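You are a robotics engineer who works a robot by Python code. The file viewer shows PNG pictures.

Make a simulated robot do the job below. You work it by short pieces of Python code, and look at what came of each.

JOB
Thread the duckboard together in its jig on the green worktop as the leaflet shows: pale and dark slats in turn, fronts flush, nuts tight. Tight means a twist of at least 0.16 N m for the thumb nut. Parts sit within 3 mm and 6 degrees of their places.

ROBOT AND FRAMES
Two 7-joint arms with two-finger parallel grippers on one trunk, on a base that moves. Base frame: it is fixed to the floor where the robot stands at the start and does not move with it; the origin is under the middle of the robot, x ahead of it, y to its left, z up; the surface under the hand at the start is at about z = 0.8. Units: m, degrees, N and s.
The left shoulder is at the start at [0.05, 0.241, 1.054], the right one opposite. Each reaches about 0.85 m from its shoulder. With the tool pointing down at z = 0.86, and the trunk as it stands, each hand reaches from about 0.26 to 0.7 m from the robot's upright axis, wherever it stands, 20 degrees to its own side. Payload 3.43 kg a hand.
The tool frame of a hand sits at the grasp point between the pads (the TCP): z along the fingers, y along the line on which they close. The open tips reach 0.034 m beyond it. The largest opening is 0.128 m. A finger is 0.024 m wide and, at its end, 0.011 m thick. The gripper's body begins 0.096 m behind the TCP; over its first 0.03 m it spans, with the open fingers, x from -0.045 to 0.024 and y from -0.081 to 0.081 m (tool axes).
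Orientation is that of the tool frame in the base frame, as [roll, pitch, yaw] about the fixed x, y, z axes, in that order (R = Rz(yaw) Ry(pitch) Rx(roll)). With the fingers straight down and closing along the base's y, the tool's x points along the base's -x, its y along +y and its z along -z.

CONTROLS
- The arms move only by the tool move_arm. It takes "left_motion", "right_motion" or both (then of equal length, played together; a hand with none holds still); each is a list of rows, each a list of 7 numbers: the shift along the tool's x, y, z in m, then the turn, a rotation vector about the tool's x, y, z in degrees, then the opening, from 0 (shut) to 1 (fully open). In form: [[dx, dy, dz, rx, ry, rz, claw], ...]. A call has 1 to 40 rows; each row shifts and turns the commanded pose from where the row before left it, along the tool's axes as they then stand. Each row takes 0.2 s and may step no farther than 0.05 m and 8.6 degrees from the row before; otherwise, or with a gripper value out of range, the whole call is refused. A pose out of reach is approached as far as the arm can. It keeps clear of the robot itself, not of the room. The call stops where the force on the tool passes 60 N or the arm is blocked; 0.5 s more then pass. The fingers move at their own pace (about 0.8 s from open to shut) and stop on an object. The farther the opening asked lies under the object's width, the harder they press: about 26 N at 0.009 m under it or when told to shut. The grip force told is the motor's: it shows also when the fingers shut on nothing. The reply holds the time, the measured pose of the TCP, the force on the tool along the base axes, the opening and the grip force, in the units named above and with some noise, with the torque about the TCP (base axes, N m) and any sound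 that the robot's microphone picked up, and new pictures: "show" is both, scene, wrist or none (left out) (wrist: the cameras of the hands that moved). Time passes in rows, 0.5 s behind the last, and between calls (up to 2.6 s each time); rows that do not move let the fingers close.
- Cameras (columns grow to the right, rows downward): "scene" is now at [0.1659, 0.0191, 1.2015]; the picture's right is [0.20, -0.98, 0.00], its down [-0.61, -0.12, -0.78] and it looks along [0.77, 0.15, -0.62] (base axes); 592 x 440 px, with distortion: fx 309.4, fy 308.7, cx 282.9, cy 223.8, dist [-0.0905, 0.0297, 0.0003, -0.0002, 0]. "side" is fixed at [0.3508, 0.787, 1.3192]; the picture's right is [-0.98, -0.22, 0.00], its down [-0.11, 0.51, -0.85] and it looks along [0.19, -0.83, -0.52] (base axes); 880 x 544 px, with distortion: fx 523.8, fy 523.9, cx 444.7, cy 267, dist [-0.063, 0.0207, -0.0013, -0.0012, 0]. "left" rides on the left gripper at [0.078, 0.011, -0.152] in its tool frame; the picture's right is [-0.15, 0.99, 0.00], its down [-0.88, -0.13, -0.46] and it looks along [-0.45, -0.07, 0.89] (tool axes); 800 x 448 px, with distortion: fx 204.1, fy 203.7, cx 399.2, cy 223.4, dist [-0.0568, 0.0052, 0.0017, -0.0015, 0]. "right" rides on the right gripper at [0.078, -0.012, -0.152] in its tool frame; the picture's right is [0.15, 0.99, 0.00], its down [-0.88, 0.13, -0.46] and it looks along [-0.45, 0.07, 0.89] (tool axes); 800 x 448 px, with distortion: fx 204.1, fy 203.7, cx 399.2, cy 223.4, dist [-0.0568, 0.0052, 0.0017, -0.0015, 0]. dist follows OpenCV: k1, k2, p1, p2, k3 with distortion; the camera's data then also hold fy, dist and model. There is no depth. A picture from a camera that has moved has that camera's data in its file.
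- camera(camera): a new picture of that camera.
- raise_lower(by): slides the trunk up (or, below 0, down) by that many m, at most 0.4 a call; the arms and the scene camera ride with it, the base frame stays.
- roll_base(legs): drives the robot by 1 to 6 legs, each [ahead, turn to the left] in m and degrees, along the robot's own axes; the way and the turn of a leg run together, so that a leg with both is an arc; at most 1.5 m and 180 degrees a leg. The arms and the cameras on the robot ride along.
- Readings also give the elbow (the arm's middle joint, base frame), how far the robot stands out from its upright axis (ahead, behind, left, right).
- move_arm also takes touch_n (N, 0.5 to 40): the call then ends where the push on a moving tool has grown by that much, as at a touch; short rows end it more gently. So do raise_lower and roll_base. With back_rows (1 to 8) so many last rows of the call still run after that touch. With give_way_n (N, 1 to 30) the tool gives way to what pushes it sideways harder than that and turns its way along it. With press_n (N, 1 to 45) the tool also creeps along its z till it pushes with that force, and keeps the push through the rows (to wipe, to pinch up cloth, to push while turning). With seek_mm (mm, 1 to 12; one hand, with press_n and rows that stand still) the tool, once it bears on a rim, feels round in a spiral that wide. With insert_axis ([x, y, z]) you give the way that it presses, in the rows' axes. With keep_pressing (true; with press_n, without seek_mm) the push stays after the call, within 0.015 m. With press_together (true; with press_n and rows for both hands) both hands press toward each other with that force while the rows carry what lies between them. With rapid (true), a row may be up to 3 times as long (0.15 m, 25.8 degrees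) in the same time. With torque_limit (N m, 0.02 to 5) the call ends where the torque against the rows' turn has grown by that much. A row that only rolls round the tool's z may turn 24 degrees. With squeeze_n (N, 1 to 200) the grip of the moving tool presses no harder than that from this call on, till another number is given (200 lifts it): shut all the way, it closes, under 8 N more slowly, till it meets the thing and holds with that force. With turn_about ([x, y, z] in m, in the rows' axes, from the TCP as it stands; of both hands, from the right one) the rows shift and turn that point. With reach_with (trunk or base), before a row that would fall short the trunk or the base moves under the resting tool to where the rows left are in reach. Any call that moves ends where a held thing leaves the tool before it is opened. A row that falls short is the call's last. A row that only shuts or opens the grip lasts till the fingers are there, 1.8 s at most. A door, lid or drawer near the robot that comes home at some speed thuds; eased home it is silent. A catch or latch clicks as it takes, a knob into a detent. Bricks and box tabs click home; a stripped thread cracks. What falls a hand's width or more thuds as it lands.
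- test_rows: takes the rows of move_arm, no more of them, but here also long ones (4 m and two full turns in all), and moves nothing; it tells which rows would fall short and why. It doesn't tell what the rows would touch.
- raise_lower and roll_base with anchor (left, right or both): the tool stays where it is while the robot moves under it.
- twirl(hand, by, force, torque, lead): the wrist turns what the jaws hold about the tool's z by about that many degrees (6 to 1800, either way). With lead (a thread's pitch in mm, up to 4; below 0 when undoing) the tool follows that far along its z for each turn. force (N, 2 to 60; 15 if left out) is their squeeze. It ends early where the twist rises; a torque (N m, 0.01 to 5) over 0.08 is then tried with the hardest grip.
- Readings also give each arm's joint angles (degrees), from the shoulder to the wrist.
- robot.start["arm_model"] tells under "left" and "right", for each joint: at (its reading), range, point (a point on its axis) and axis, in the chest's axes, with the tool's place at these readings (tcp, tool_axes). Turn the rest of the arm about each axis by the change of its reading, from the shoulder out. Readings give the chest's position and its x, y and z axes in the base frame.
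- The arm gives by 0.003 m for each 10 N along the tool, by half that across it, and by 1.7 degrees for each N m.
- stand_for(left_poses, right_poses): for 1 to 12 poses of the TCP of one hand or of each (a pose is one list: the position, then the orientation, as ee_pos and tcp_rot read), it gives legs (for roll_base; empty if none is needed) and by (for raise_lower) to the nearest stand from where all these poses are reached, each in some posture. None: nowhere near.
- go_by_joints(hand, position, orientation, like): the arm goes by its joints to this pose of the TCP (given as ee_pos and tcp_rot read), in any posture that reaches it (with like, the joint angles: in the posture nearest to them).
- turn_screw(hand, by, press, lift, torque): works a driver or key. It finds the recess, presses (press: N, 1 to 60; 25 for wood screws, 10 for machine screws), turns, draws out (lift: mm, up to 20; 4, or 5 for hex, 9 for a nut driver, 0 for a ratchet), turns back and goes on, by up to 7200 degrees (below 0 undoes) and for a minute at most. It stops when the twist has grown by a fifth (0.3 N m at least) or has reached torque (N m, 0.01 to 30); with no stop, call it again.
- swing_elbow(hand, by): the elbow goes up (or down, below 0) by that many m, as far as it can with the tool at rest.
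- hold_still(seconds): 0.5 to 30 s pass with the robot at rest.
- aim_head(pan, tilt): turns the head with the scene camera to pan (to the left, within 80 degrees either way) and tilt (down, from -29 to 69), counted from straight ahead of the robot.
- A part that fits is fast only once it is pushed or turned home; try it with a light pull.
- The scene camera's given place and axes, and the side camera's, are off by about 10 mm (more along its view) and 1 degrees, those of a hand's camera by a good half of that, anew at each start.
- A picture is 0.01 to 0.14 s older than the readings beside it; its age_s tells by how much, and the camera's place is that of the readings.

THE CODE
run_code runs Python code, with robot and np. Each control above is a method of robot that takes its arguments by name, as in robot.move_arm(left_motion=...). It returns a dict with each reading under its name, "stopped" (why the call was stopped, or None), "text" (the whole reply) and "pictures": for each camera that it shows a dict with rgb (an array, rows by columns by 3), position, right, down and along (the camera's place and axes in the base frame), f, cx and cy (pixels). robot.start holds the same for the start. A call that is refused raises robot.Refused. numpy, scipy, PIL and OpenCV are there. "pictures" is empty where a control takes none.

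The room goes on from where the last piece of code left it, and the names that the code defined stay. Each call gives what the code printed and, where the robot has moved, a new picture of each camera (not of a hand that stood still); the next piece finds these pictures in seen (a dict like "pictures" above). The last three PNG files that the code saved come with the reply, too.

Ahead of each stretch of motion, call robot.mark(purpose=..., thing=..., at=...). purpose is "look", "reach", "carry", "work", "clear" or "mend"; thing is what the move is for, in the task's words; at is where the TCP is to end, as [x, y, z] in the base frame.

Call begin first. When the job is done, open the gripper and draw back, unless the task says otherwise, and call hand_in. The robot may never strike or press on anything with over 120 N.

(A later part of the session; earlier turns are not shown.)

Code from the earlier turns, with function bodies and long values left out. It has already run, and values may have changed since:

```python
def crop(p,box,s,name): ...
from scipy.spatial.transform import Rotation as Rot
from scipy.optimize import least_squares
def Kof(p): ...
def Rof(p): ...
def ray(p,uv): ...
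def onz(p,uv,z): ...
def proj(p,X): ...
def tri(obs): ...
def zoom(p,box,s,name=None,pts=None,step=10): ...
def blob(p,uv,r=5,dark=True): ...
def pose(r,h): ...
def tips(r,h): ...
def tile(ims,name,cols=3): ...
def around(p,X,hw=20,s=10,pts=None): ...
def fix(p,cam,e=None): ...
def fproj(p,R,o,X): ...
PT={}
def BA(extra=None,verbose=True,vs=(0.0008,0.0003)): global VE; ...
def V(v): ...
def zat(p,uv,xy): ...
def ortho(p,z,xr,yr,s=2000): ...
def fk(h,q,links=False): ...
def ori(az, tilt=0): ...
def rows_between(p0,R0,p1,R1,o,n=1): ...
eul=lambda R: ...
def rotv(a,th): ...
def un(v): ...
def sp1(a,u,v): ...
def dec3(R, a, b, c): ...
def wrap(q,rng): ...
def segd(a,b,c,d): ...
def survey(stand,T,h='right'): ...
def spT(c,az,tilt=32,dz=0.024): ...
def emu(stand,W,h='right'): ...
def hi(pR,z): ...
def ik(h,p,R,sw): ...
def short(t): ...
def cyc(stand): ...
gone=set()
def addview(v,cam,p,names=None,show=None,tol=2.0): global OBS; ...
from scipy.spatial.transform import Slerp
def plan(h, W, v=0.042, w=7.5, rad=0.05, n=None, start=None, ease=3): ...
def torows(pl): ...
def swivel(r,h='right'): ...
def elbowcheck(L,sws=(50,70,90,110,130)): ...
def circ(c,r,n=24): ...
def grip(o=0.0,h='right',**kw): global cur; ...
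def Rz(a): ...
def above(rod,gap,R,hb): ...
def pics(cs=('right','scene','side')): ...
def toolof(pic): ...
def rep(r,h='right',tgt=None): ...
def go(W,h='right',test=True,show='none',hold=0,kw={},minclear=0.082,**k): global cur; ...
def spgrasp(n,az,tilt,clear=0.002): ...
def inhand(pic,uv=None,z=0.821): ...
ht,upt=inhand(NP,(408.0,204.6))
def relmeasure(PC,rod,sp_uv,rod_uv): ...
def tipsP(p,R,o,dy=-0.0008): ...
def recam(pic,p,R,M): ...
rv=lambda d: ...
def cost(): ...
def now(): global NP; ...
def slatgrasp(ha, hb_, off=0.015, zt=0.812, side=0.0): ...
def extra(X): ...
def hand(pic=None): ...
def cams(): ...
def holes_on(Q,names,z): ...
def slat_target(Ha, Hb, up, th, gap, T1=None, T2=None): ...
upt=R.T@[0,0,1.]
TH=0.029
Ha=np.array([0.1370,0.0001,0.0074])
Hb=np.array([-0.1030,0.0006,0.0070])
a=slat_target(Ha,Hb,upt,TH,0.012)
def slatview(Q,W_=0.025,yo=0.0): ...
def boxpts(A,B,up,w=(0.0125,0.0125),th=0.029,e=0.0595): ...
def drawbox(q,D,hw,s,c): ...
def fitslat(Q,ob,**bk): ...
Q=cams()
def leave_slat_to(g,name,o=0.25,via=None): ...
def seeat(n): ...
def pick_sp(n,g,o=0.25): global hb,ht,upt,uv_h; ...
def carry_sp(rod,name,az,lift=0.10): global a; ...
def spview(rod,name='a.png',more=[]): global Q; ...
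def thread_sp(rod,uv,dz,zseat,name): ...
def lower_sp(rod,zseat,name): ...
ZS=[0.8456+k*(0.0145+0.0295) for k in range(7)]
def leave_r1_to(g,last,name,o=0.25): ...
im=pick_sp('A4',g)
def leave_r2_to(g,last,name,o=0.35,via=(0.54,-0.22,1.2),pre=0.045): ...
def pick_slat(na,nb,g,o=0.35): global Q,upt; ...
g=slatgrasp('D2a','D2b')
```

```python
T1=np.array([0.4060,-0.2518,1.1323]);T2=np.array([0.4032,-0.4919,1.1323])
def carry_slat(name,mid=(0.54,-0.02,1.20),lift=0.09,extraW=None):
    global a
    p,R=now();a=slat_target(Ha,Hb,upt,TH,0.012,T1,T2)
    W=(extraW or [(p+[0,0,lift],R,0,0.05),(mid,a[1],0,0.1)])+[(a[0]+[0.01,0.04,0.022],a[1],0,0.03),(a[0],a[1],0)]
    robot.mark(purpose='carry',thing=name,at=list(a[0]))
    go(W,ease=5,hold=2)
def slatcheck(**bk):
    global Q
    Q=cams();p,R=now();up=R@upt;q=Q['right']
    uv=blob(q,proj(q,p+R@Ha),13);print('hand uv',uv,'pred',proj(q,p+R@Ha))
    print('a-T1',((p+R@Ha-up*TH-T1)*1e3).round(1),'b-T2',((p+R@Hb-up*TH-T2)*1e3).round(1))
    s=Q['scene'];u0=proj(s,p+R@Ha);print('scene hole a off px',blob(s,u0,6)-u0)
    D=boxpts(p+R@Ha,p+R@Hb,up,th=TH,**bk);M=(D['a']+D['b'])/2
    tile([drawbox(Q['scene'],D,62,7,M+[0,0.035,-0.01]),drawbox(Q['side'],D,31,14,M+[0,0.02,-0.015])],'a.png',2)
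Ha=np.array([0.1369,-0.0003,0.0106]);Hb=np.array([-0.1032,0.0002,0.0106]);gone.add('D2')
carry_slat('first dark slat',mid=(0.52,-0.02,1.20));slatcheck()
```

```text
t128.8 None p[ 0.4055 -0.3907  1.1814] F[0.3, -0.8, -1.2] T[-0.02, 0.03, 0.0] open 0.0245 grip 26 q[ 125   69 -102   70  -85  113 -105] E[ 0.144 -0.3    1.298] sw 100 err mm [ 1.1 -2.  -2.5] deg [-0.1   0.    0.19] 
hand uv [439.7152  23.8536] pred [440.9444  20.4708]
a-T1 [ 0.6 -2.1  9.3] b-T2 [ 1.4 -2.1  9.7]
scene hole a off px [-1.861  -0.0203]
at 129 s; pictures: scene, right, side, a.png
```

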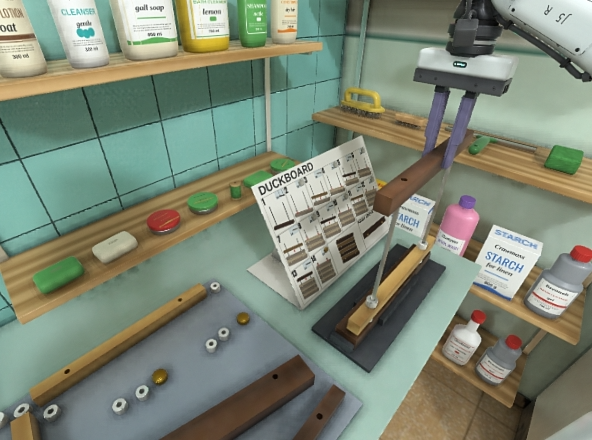

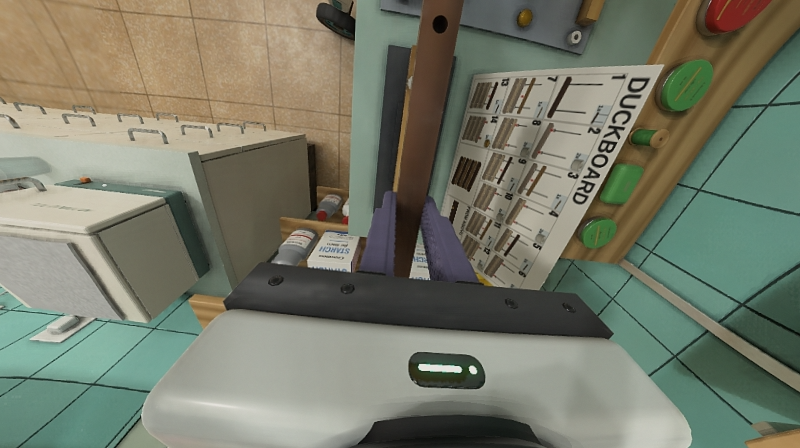

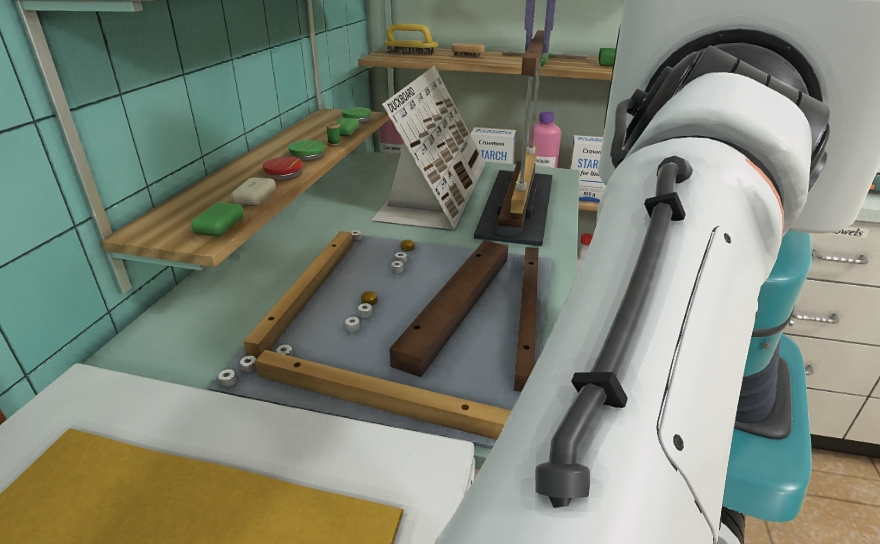

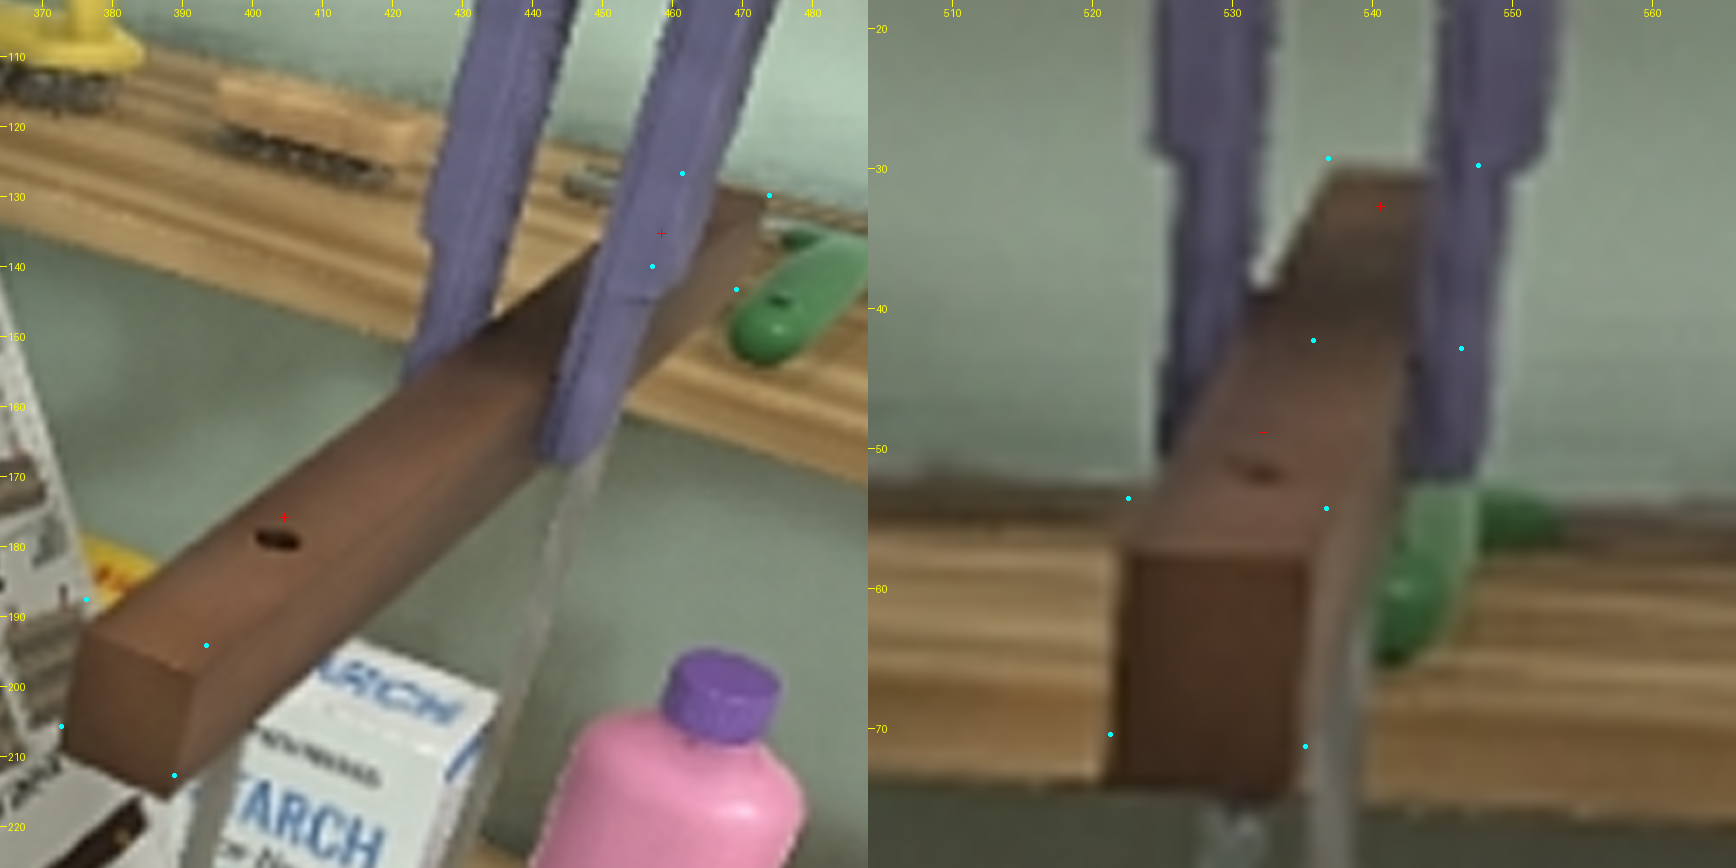

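```python
def refit(ob,**bk):
    global Ha,Hb,upt
    p,R=now();A0,B0,u0=p+R@Ha,p+R@Hb,R@upt;C=p+R@[0,0,0.022]
    def mk(x):
        # slip in the pads' plane (x,z,rot y) + small errors; x[6:9] = error of the reading against the fixed cameras
        Rr=Rot.from_rotvec(R@x[3:6]).as_matrix();t=R@x[:3];return C+t+Rr@(A0-C),C+t+Rr@(B0-C),Rr@u0
    def res(x):
        D=boxpts(*mk(x),th=TH,**bk)
        return np.r_[np.concatenate([(proj(Q[c],D[k]+(0 if c=='right' else x[6:9]))-uv)/(0.2 if len(k)==1 else 0.4) for c,k,uv in ob]),x[:3]/[0.001,0.0003,0.005],x[3:6]/[0.002,0.05,0.002],(x[6:9]-[0,-0.0006,0])/0.001]
    s=least_squares(res,np.zeros(9),x_scale=0.001);A,B,u=mk(s.x)
    print('slip mm',(s.x[:3]*1e3).round(1),'deg',np.degrees(s.x[3:6]).round(2),'bias',(s.x[6:]*1e3).round(1),'res',s.fun.round(1))
    Ha,Hb,upt=R.T@(A-p),R.T@(B-p),R.T@u;print(Ha*1e3,Hb*1e3)
    print('a-T1',((A-u*TH-T1)*1e3).round(1),'b-T2',((B-u*TH-T2)*1e3).round(1))
    print('fixed cams: a-rod',((A-u*TH+s.x[6:]-PT['R1t'])*1e3).round(1),'b-rod',((B-u*TH+s.x[6:]-PT['R2t'])*1e3).round(1))
refit([('right','a',(439.7,23.85)),('scene','a',blob(Q['scene'],(403.7,179.1),6)),('scene','akt',(376.3,191.3)),('scene','aft',(391.8,197.8)),('scene','afb',(387.6,216)),('scene','akb',(372.5,209.5)),('scene','bft',(473.5,130.3)),
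('side','akt',(522.2,57.2)),('side','aft',(535.6,57.8)),('side','akb',(521.2,74.0)),('side','afb',(534.5,75.2)),('side','bkt',(537.3,29.8))],w=(0.0122,0.0122))
print(slat_target(Ha,Hb,upt,TH,0.004,T1,T2),now())
```

```text
slip mm [-0.1  0.   3.3] deg [ 0.01 -0.83  0.05] bias [ 0.4 -0.7 -0.1] res [ 0.   0.   0.8  0.3 -1.6  0.3  0.6  0.5  0.6  0.1 -0.8 -0.8  0.2 -0.1 -0.   0.1  0.8  0.5 -0.6 -0.1 -0.  -1.  -1.   0.  -0.1  0.1  0.7  0.1 -0.3  0.5  0.4
 -0.1 -0.1]
[136.939   -0.1412  15.9257] [-103.1362    0.1331   12.4501]
a-T1 [ 0.8 -2.5  3.9] b-T2 [ 1.3 -2.4  7.8]
fixed cams: a-rod [ 0.6 -2.6  3.9] b-rod [ 1.1 -2.4  7.8]
(array([ 0.4044, -0.389 ,  1.1792]), array([[ 0.0128,  0.9999, -0.0014],
       [ 0.9998, -0.0128,  0.0145],
       [ 0.0145, -0.0016, -0.9999]])) (array([ 0.4055, -0.3907,  1.1814]), array([[ 0.0105,  0.9999, -0.0018],
       [ 0.9999, -0.0105, -0.0017],
       [-0.0017, -0.0017, -1.    ]]))
at 129 s; pictures: none, as the robot has not moved
```

```python
p,R=now();a=slat_target(Ha,Hb,upt,TH,0.004,T1,T2)
t=a[0]+[0.0006,0.0002,0]
go([(t,a[1],0)],v=0.002,w=0.5,ease=1,kw=dict(touch_n=5),hold=1)
def holeoff():
    p,R=now();up=R@upt;A=p+R@Ha-up*TH-T1;B=p+R@Hb-up*TH-T2;print('a-T1',(A*1e3).round(1),'b-T2',(B*1e3).round(1),'uv',blob(hand(),proj(hand(),p+R@Ha),13));return A,B
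A,B=holeoff()
```

```text
t129.7 None p[ 0.4049 -0.3869  1.1795] F[-1.1, -0.7, -1.4] T[-0.03, 0.01, -0.03] open 0.0245 grip 26 q[ 124   69 -102   69  -84  113 -105] E[ 0.146 -0.299  1.295] sw 101 err mm [-0.1  1.9  0.3] deg [0.47 0.   0.14] 
a-T1 [0.2 2.4 5.4] b-T2 [0.7 2.4 3.4] uv [439.721   23.8367]
at 130 s; pictures: scene, side
```

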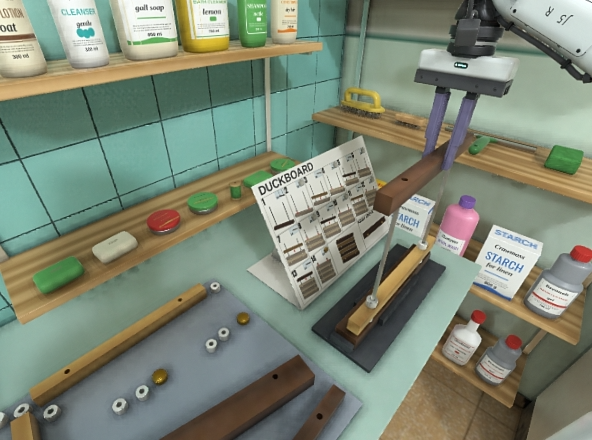

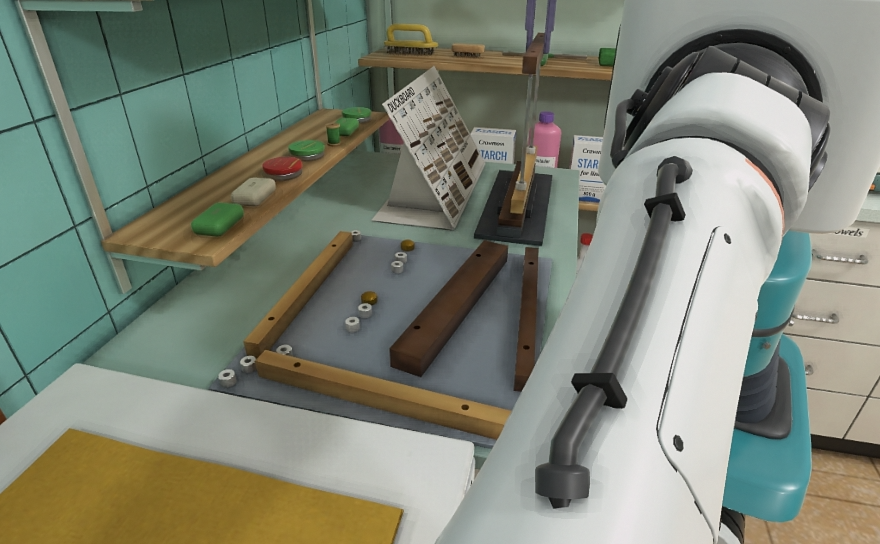

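```python
p,R=now();d=np.array([-0.0002,-0.0019,0])
go([(p+d+[0,0,-0.0015],R,0,0.0),(p+d+[0,0,-0.042],R,0)],v=0.002,ease=1,kw=dict(touch_n=7),hold=1)
A,B=holeoff()
```

```text
t134.5 None p[ 0.4051 -0.3902  1.137 ] F[0.6, 1.2, -1.6] T[-0.03, -0.03, 0.03] open 0.0245 grip 26 q[ 120   72 -103   74  -85  108 -104] E[ 0.134 -0.301  1.281] sw 97 err mm [ 0.4 -1.4 -0.5] deg [-0.1 -0.1 -0. ] 
a-T1 [  0.4  -1.  -37.4] b-T2 [  1.   -1.  -38.9] uv [442.5319  17.8891]
at 135 s; pictures: scene, right, side
```

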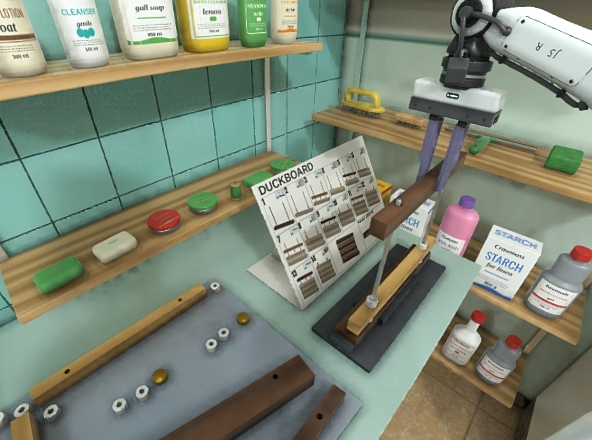

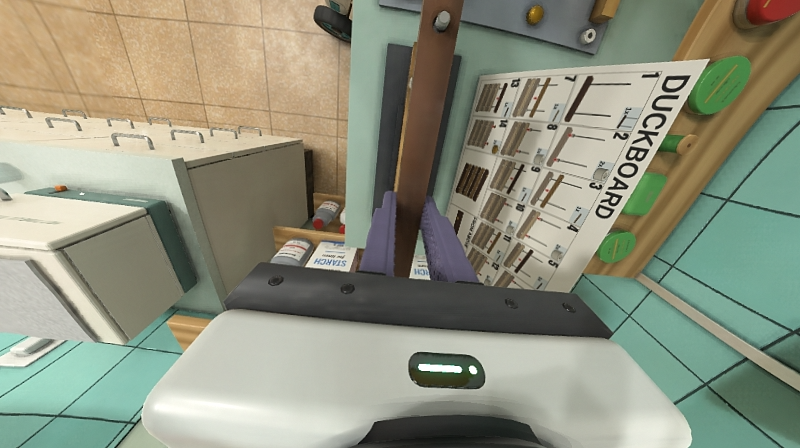

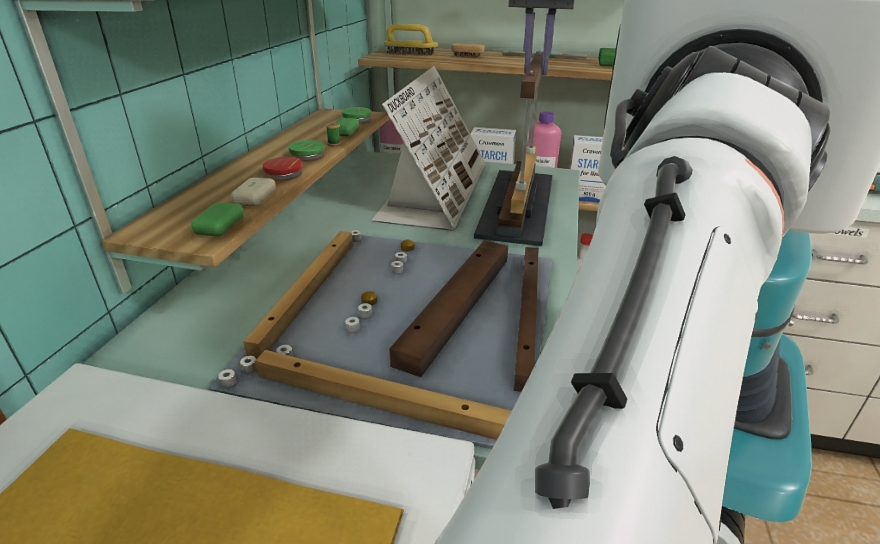

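```python
def lower_slat(zseat,name,dxy=(0,0)):
    p,R=now();Rl=a[1];low=np.r_[a[0][:2]+dxy,zseat+0.001+TH-(Rl@(Ha+Hb)/2)[2]]
    robot.mark(purpose='carry',thing=name,at=list(low))
    go([(low,Rl,0)],v=0.022,ease=4,hold=2)
    p,R=now();print('bottom at',p+R@(Ha-upt*TH),p+R@(Hb-upt*TH))
lower_slat(0.9056,'first dark slat')
```

```text
t137.6 None p[ 0.4028 -0.3884  0.9514] F[3.6, 0.4, -1.6] T[-0.08, -0.13, 0.14] open 0.0245 grip 26 q[ 100   77 -110   81  -85   80 -102] E[ 0.117 -0.308  1.241] sw 80 err mm [-1.6  0.6  1.9] deg [ 0.07 -0.29  0.03] 
bottom at [ 0.4045 -0.2512  0.9086] [ 0.4019 -0.4913  0.9083]
at 138 s; pictures: scene, right, side
```

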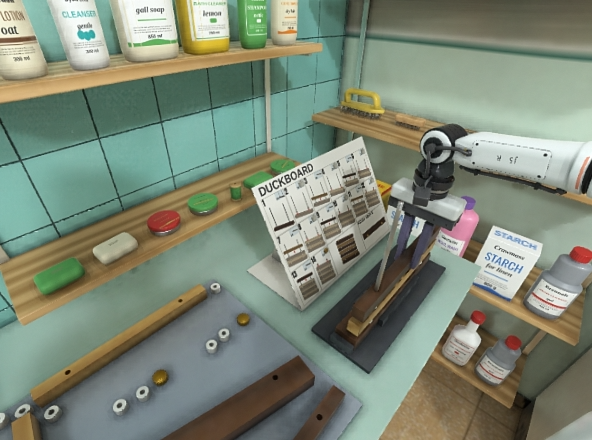

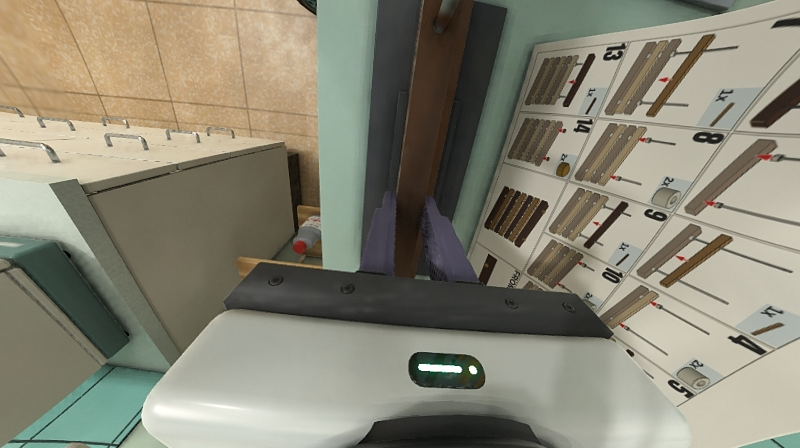

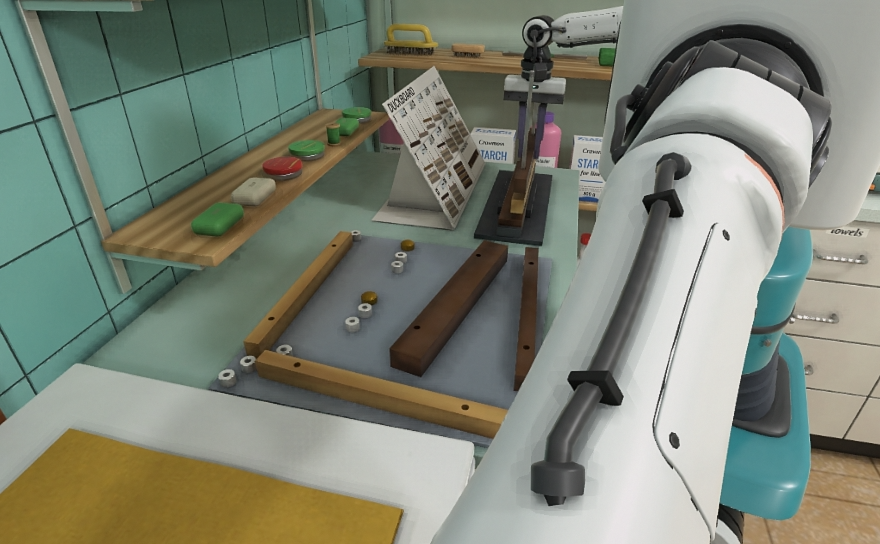

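```python
lastname='first dark slat'
g=spgrasp('B5',-65,32)
leave_slat_to(g,'fifth spacer',via=(0.51,-0.22,1.20))
seeat('B5')
Q=cams()
D=boxpts(np.r_[PT['R1b'][:2],0.9356],np.r_[PT['R2b'][:2],0.9356],np.array([0,0,1.]),th=0.03);D0=boxpts(np.r_[PT['R1b'][:2],0.8906],np.r_[PT['R2b'][:2],0.8906],np.array([0,0,1.]),th=0.03)
D.update({k[::-1]+'':v for k,v in D0.items() if len(k)==3})
tile([drawbox(Q['scene'],D,45,9,D['a']+[0,0,-0.03]),drawbox(Q['side'],D,31,13,D['a']+[0,0.02,-0.04])],'a.png',2)
```

```text
t138.3 None p[ 0.4015 -0.3886  0.9504] F[0.4, -0.1, 0.2] T[0.01, -0.02, 0.0] open 0.0406 grip 0 q[ 100   77 -110   81  -86   80 -102] E[ 0.117 -0.308  1.241] sw 80 
t143.6 None p[0.6036 0.0048 0.8739] F[-0.5, 0.9, -1.0] T[0.03, 0.0, 0.0] open 0.0327 grip 0 q[  89    8 -118   85 -114   84  -46] E[ 0.409 -0.104  1.211] sw 69 err mm [ 0.2 -2.  -0.1] deg [-0.05 -0.12 -0.05] 
B5 seen off by mm [-1.6 -2.1  0. ]
at 144 s; pictures: scene, right, side, a.png
```

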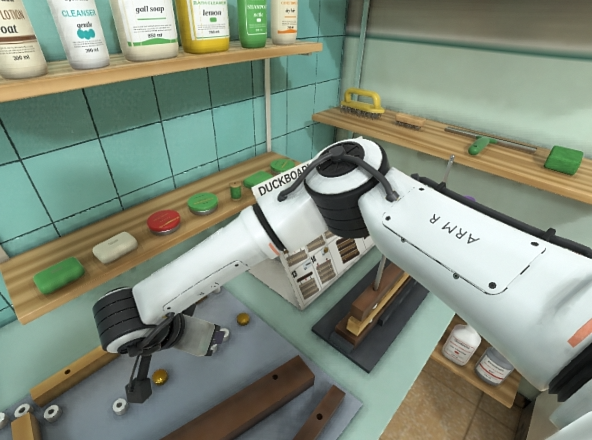

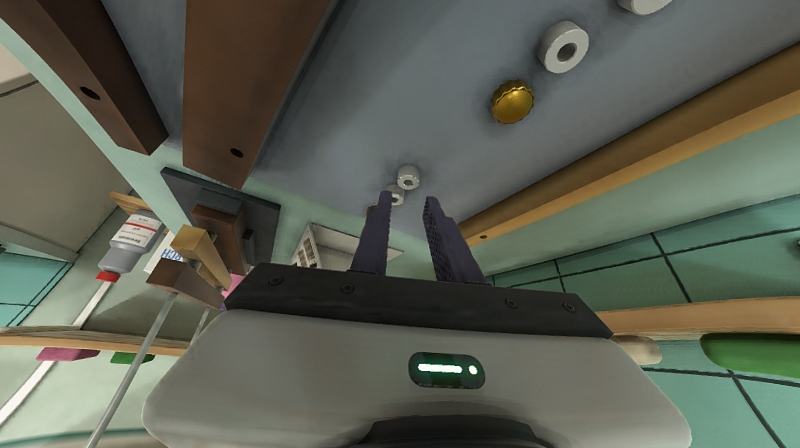

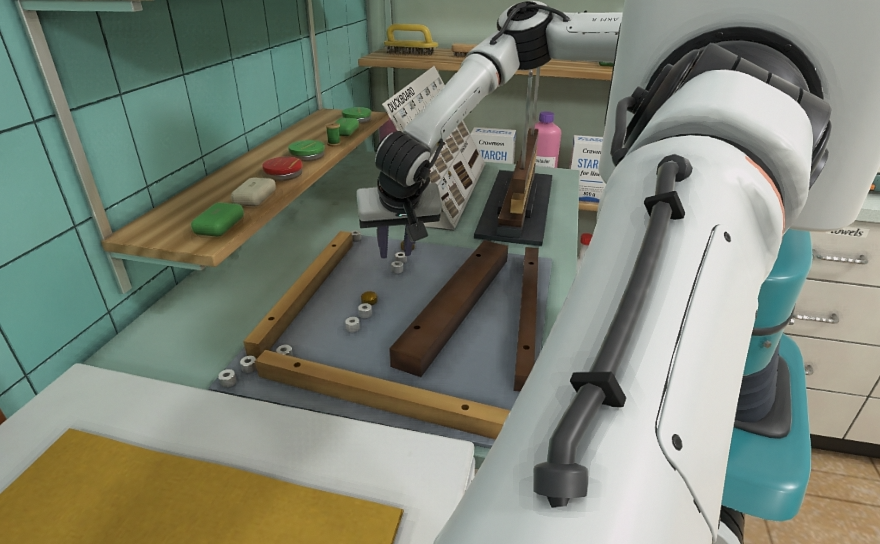

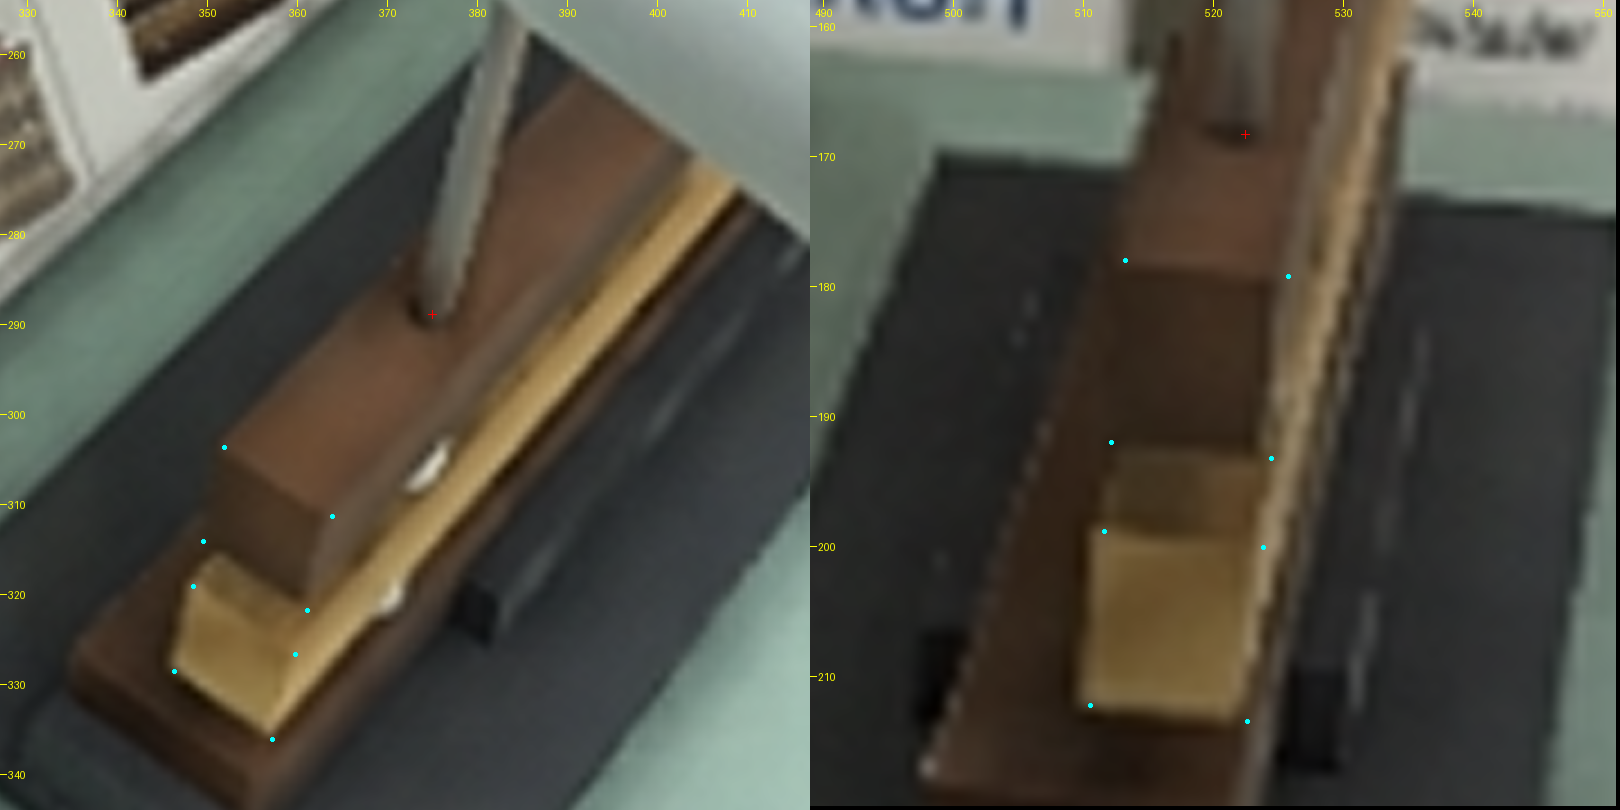

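```python
ZS=[0.8456+k*0.045 for k in range(7)];TH=0.030
im=pick_sp('B5',g);hb=ht-0.015*upt
carry_sp('R1t','fifth spacer',-75)
spview('R1t',more=[im])
```

```text
B5 seen off by mm [-1.6 -2.1  0. ]
t145.3 None p[0.6036 0.0092 0.8435] F[0.8, -0.2, -0.5] T[0.04, 0.02, 0.03] open 0.0327 grip 0 q[  85    6 -119   82 -116   81  -45] E[ 0.408 -0.099  1.196] sw 69 err mm [ 1.   3.5 -0.5] deg [-0.05 -0.12 -0.05] 
t146.3 None p[0.6039 0.0088 0.8433] F[-0.5, -0.5, 0.4] T[0.01, 0.03, -0.01] open 0.0204 grip 26 q[  85    6 -119   82 -116   81  -45] E[ 0.408 -0.099  1.196] sw 69 
uv [407.6142 207.0405] by map [-0.6056  0.     26.5067] by ray [ 1.1661 -0.3886 25.3991]
use [ 0.672  -0.2672 26.5774]
t150.4 None p[ 0.4068 -0.2412  1.1818] F[-0.4, 0.2, -0.6] T[-0.03, 0.0, 0.01] open 0.0204 grip 26 q[ 143   66 -118  123  -92  109  -75] E[ 0.131 -0.287  1.333] sw 84 err mm [ 3.5 -1.9 -0.3] deg [0.08 0.46 0.04] 
pred bottom - rod [ 3.2 -1.9 11.6] pred rod uv [406.8376 184.0172] spacer uv [407.3186 206.9763]
at 150 s; pictures: scene, right, side, a.png
```

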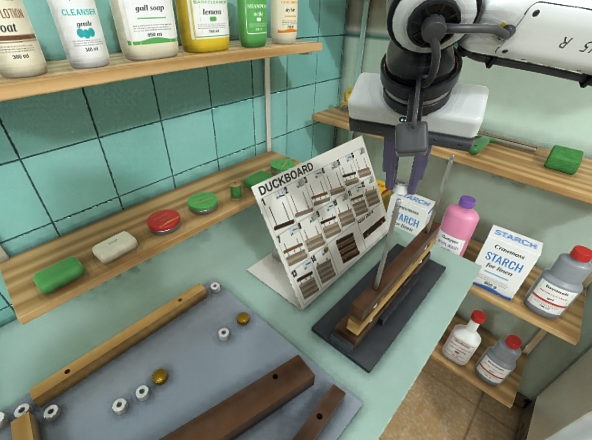

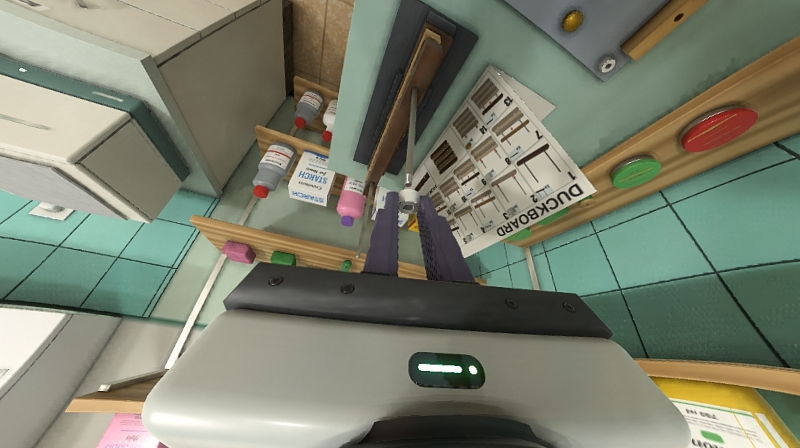

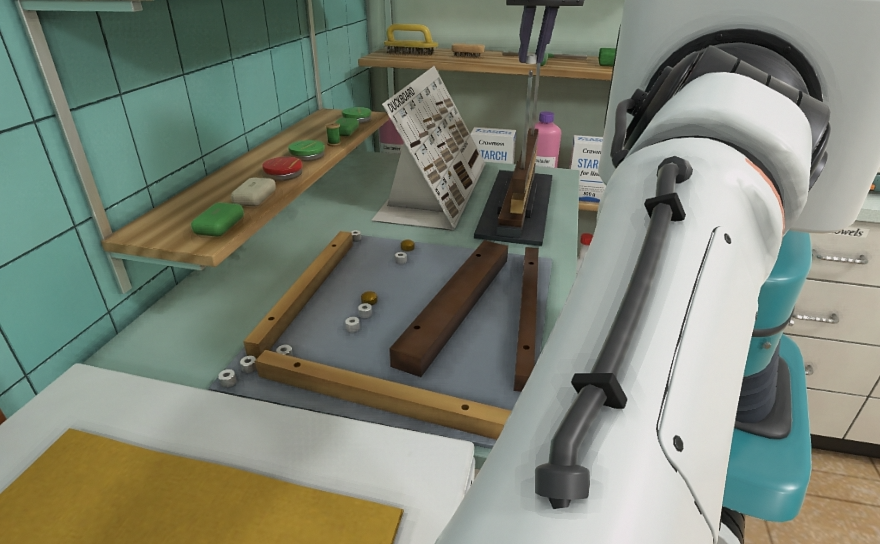

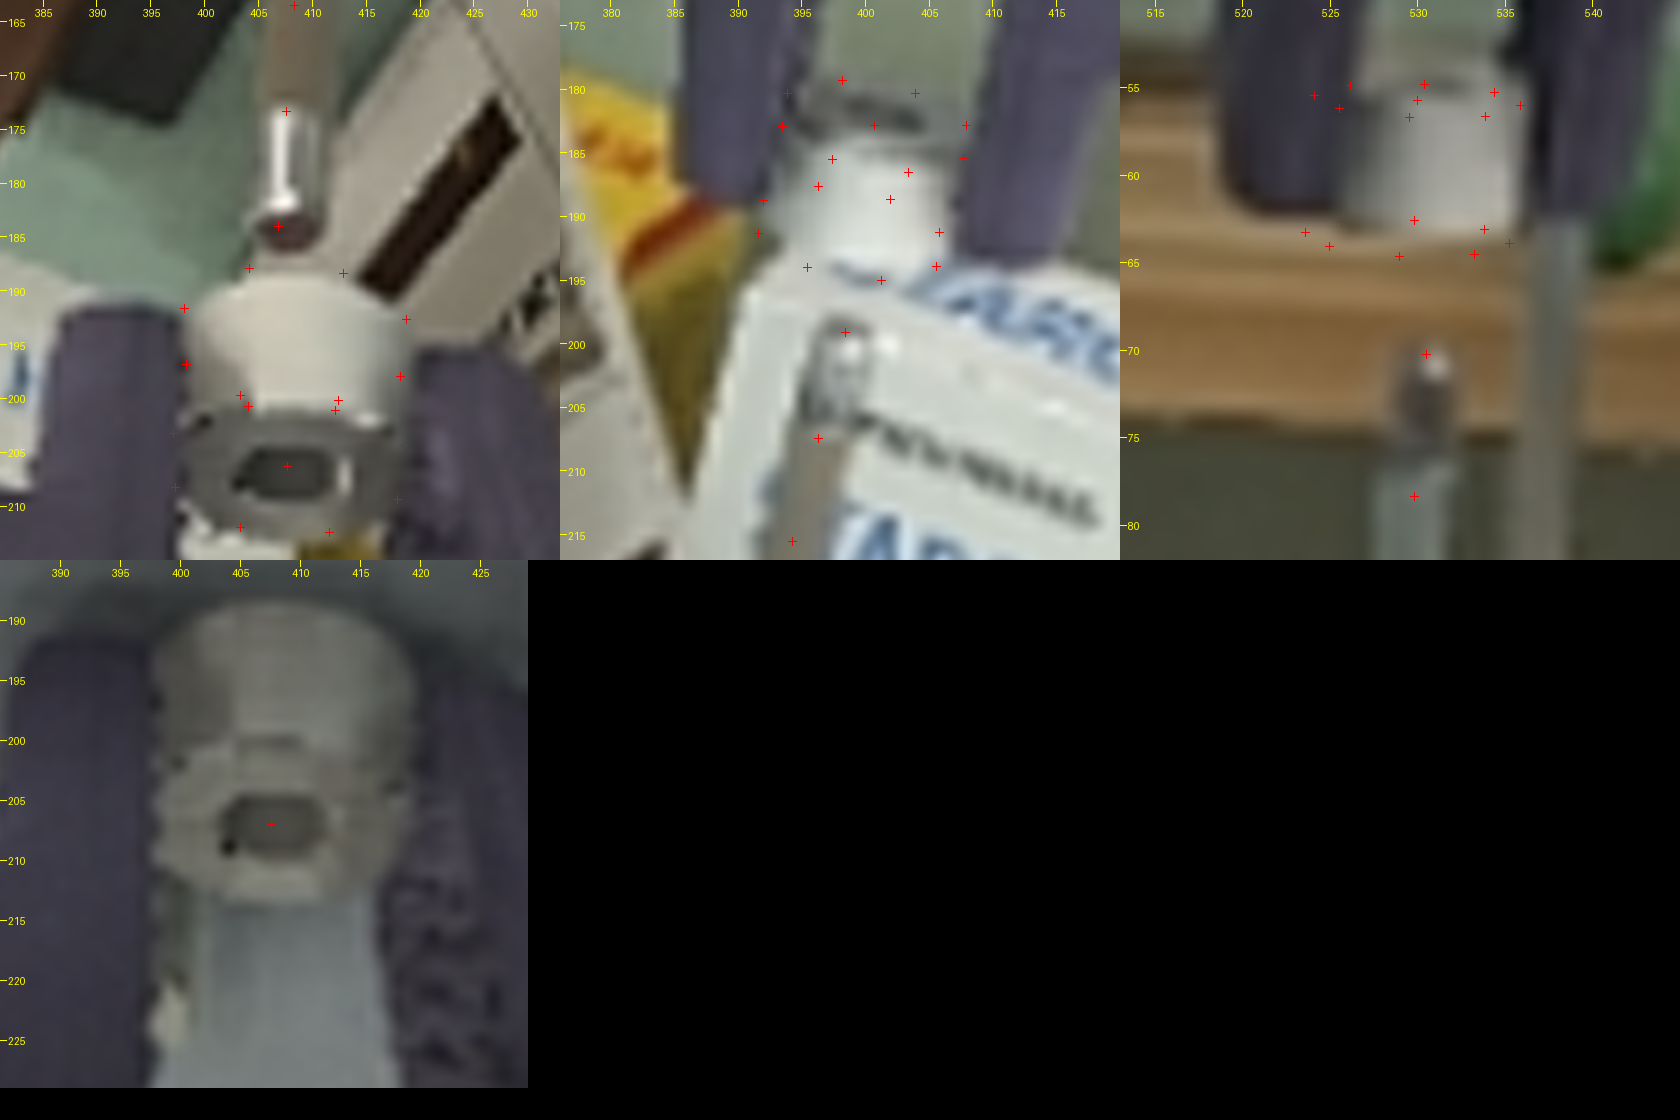

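```python
thread_sp('R1t',(407.7,184.5),-0.0013,ZS[2],'fifth spacer')
```

```text
correction [-1.6  0.2  0. ] gap 0.012909859982896954
t152.6 None p[ 0.4035 -0.2427  1.1512] F[-0.4, 0.8, -0.5] T[-0.05, 0.04, 0.0] open 0.0204 grip 26 q[ 140   68 -119  127  -96  106  -72] E[ 0.129 -0.293  1.319] sw 84 err mm [-1.7 -1.7  2.3] deg [ 0.02 -0.08  0.05] 
t155.1 None p[ 0.4041 -0.2396  0.9763] F[0.3, -2.6, 0.5] T[-0.04, -0.04, -0.01] open 0.0203 grip 26 q[ 110   71 -124  132 -123   91  -57] E[ 0.152 -0.306  1.258] sw 77 err mm [ 1.1 -0.3 -0.7] deg [-0.22 -0.32 -0.14] 
spacer at [ 0.4075 -0.2529  0.9385]
at 155 s; pictures: scene, right, side
```

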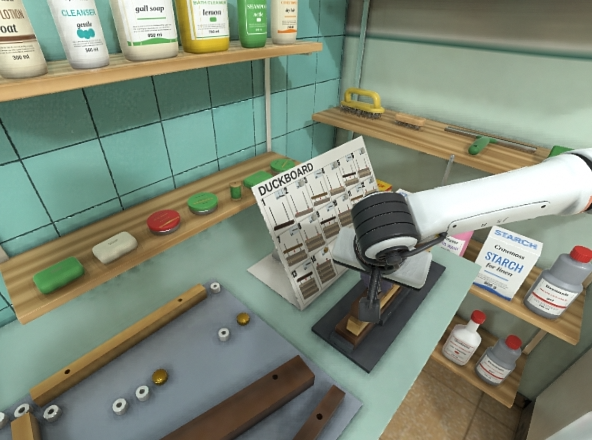

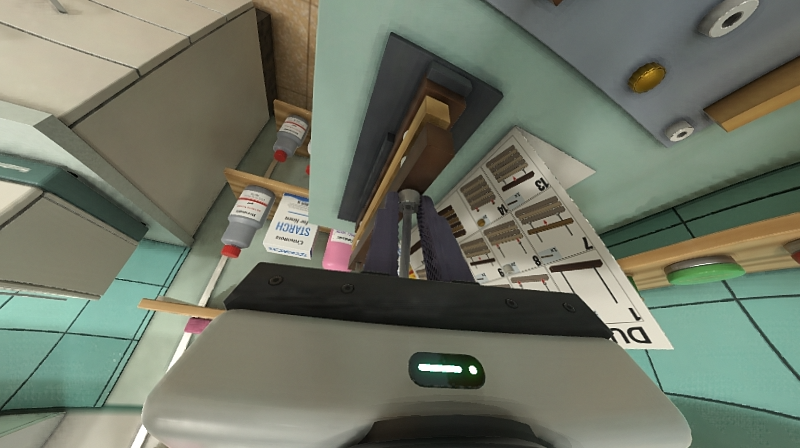

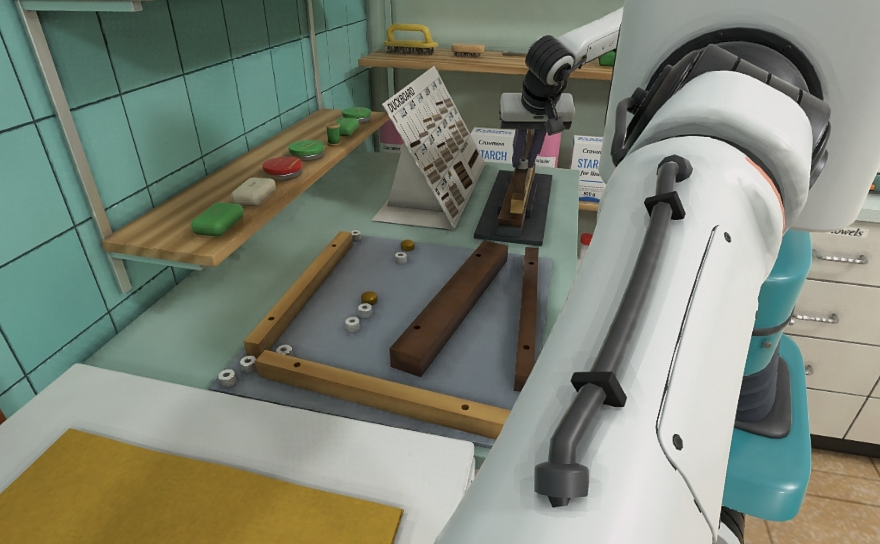

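```python
g=spgrasp('B6',-65,32)
leave_r1_to(g,'fifth spacer','sixth spacer')
im=pick_sp('B6',g);hb=ht-0.015*upt
p,R=now();Rp=ori(-80,32);a=above('R2t',0.012,Rp,hb);z=a[0][2]
robot.mark(purpose='carry',thing='sixth spacer',at=list(a[0]))
go([(p+[-0.005,0,0.10],R,0,0.06),((0.54,-0.12,z+0.02),ori(-70,32),0,0.12),((0.45,-0.38,z+0.03),ori(-78,32),0,0.08),(a[0]+[0,0,0.014],Rp,0,0.014),(a[0],Rp,0)],ease=5,hold=2)
spview('R2t',more=[im])
```

```text
t155.9 None p[ 0.4039 -0.2386  0.9758] F[0.5, -0.4, 0.5] T[0.0, 0.02, -0.04] open 0.0324 grip 0 q[ 110   70 -124  132 -123   91  -57] E[ 0.149 -0.304  1.26 ] sw 77 
t159.1 None p[ 0.6058 -0.0264  0.8731] F[0.5, 0.3, -1.0] T[-0.01, 0.0, 0.01] open 0.0324 grip 0 q[  88   14 -116   88 -117   83  -48] E[ 0.394 -0.133  1.208] sw 71 err mm [-0.7  1.2 -0.9] deg [-0.  0.  0.] 
B6 seen off by mm [0.1 0.6 0. ]
t160.8 None p[ 0.6063 -0.0282  0.8455] F[-0.3, 0.5, -0.3] T[-0.01, 0.02, 0.04] open 0.0324 grip 0 q[  85   12 -118   84 -119   81  -48] E[ 0.395 -0.128  1.192] sw 71 err mm [-0.3 -0.8  1.5] deg [-0.   0.  -0.1] 
t161.5 None p[ 0.6063 -0.0281  0.8454] F[0.8, 0.5, -1.1] T[0.0, -0.02, -0.01] open 0.0206 grip 26 q[  85   12 -118   84 -119   81  -48] E[ 0.395 -0.128  1.192] sw 71 
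uv [408.1678 205.846 ] by map [ 2.8379  0.     26.7796] by ray [ 1.5715  0.1743 27.5709]
use [ 1.9214  0.0853 26.7219]
t166.4 None p[ 0.4033 -0.4811  1.1824] F[-0.1, -0.2, 0.4] T[-0.03, 0.0, 0.01] open 0.0206 grip 26 q[ 135   77 -116   86 -112   97 -114] E[ 0.101 -0.3    1.284] sw 97 err mm [ 1.7 -0.8 -0.4] deg [ 0.21 -0.05 -0.05] 
pred bottom - rod [ 1.7 -0.6 11.5] pred rod uv [407.9485 184.1707] spacer uv [407.7525 205.7633]
at 166 s; pictures: scene, right, side, a.png
```

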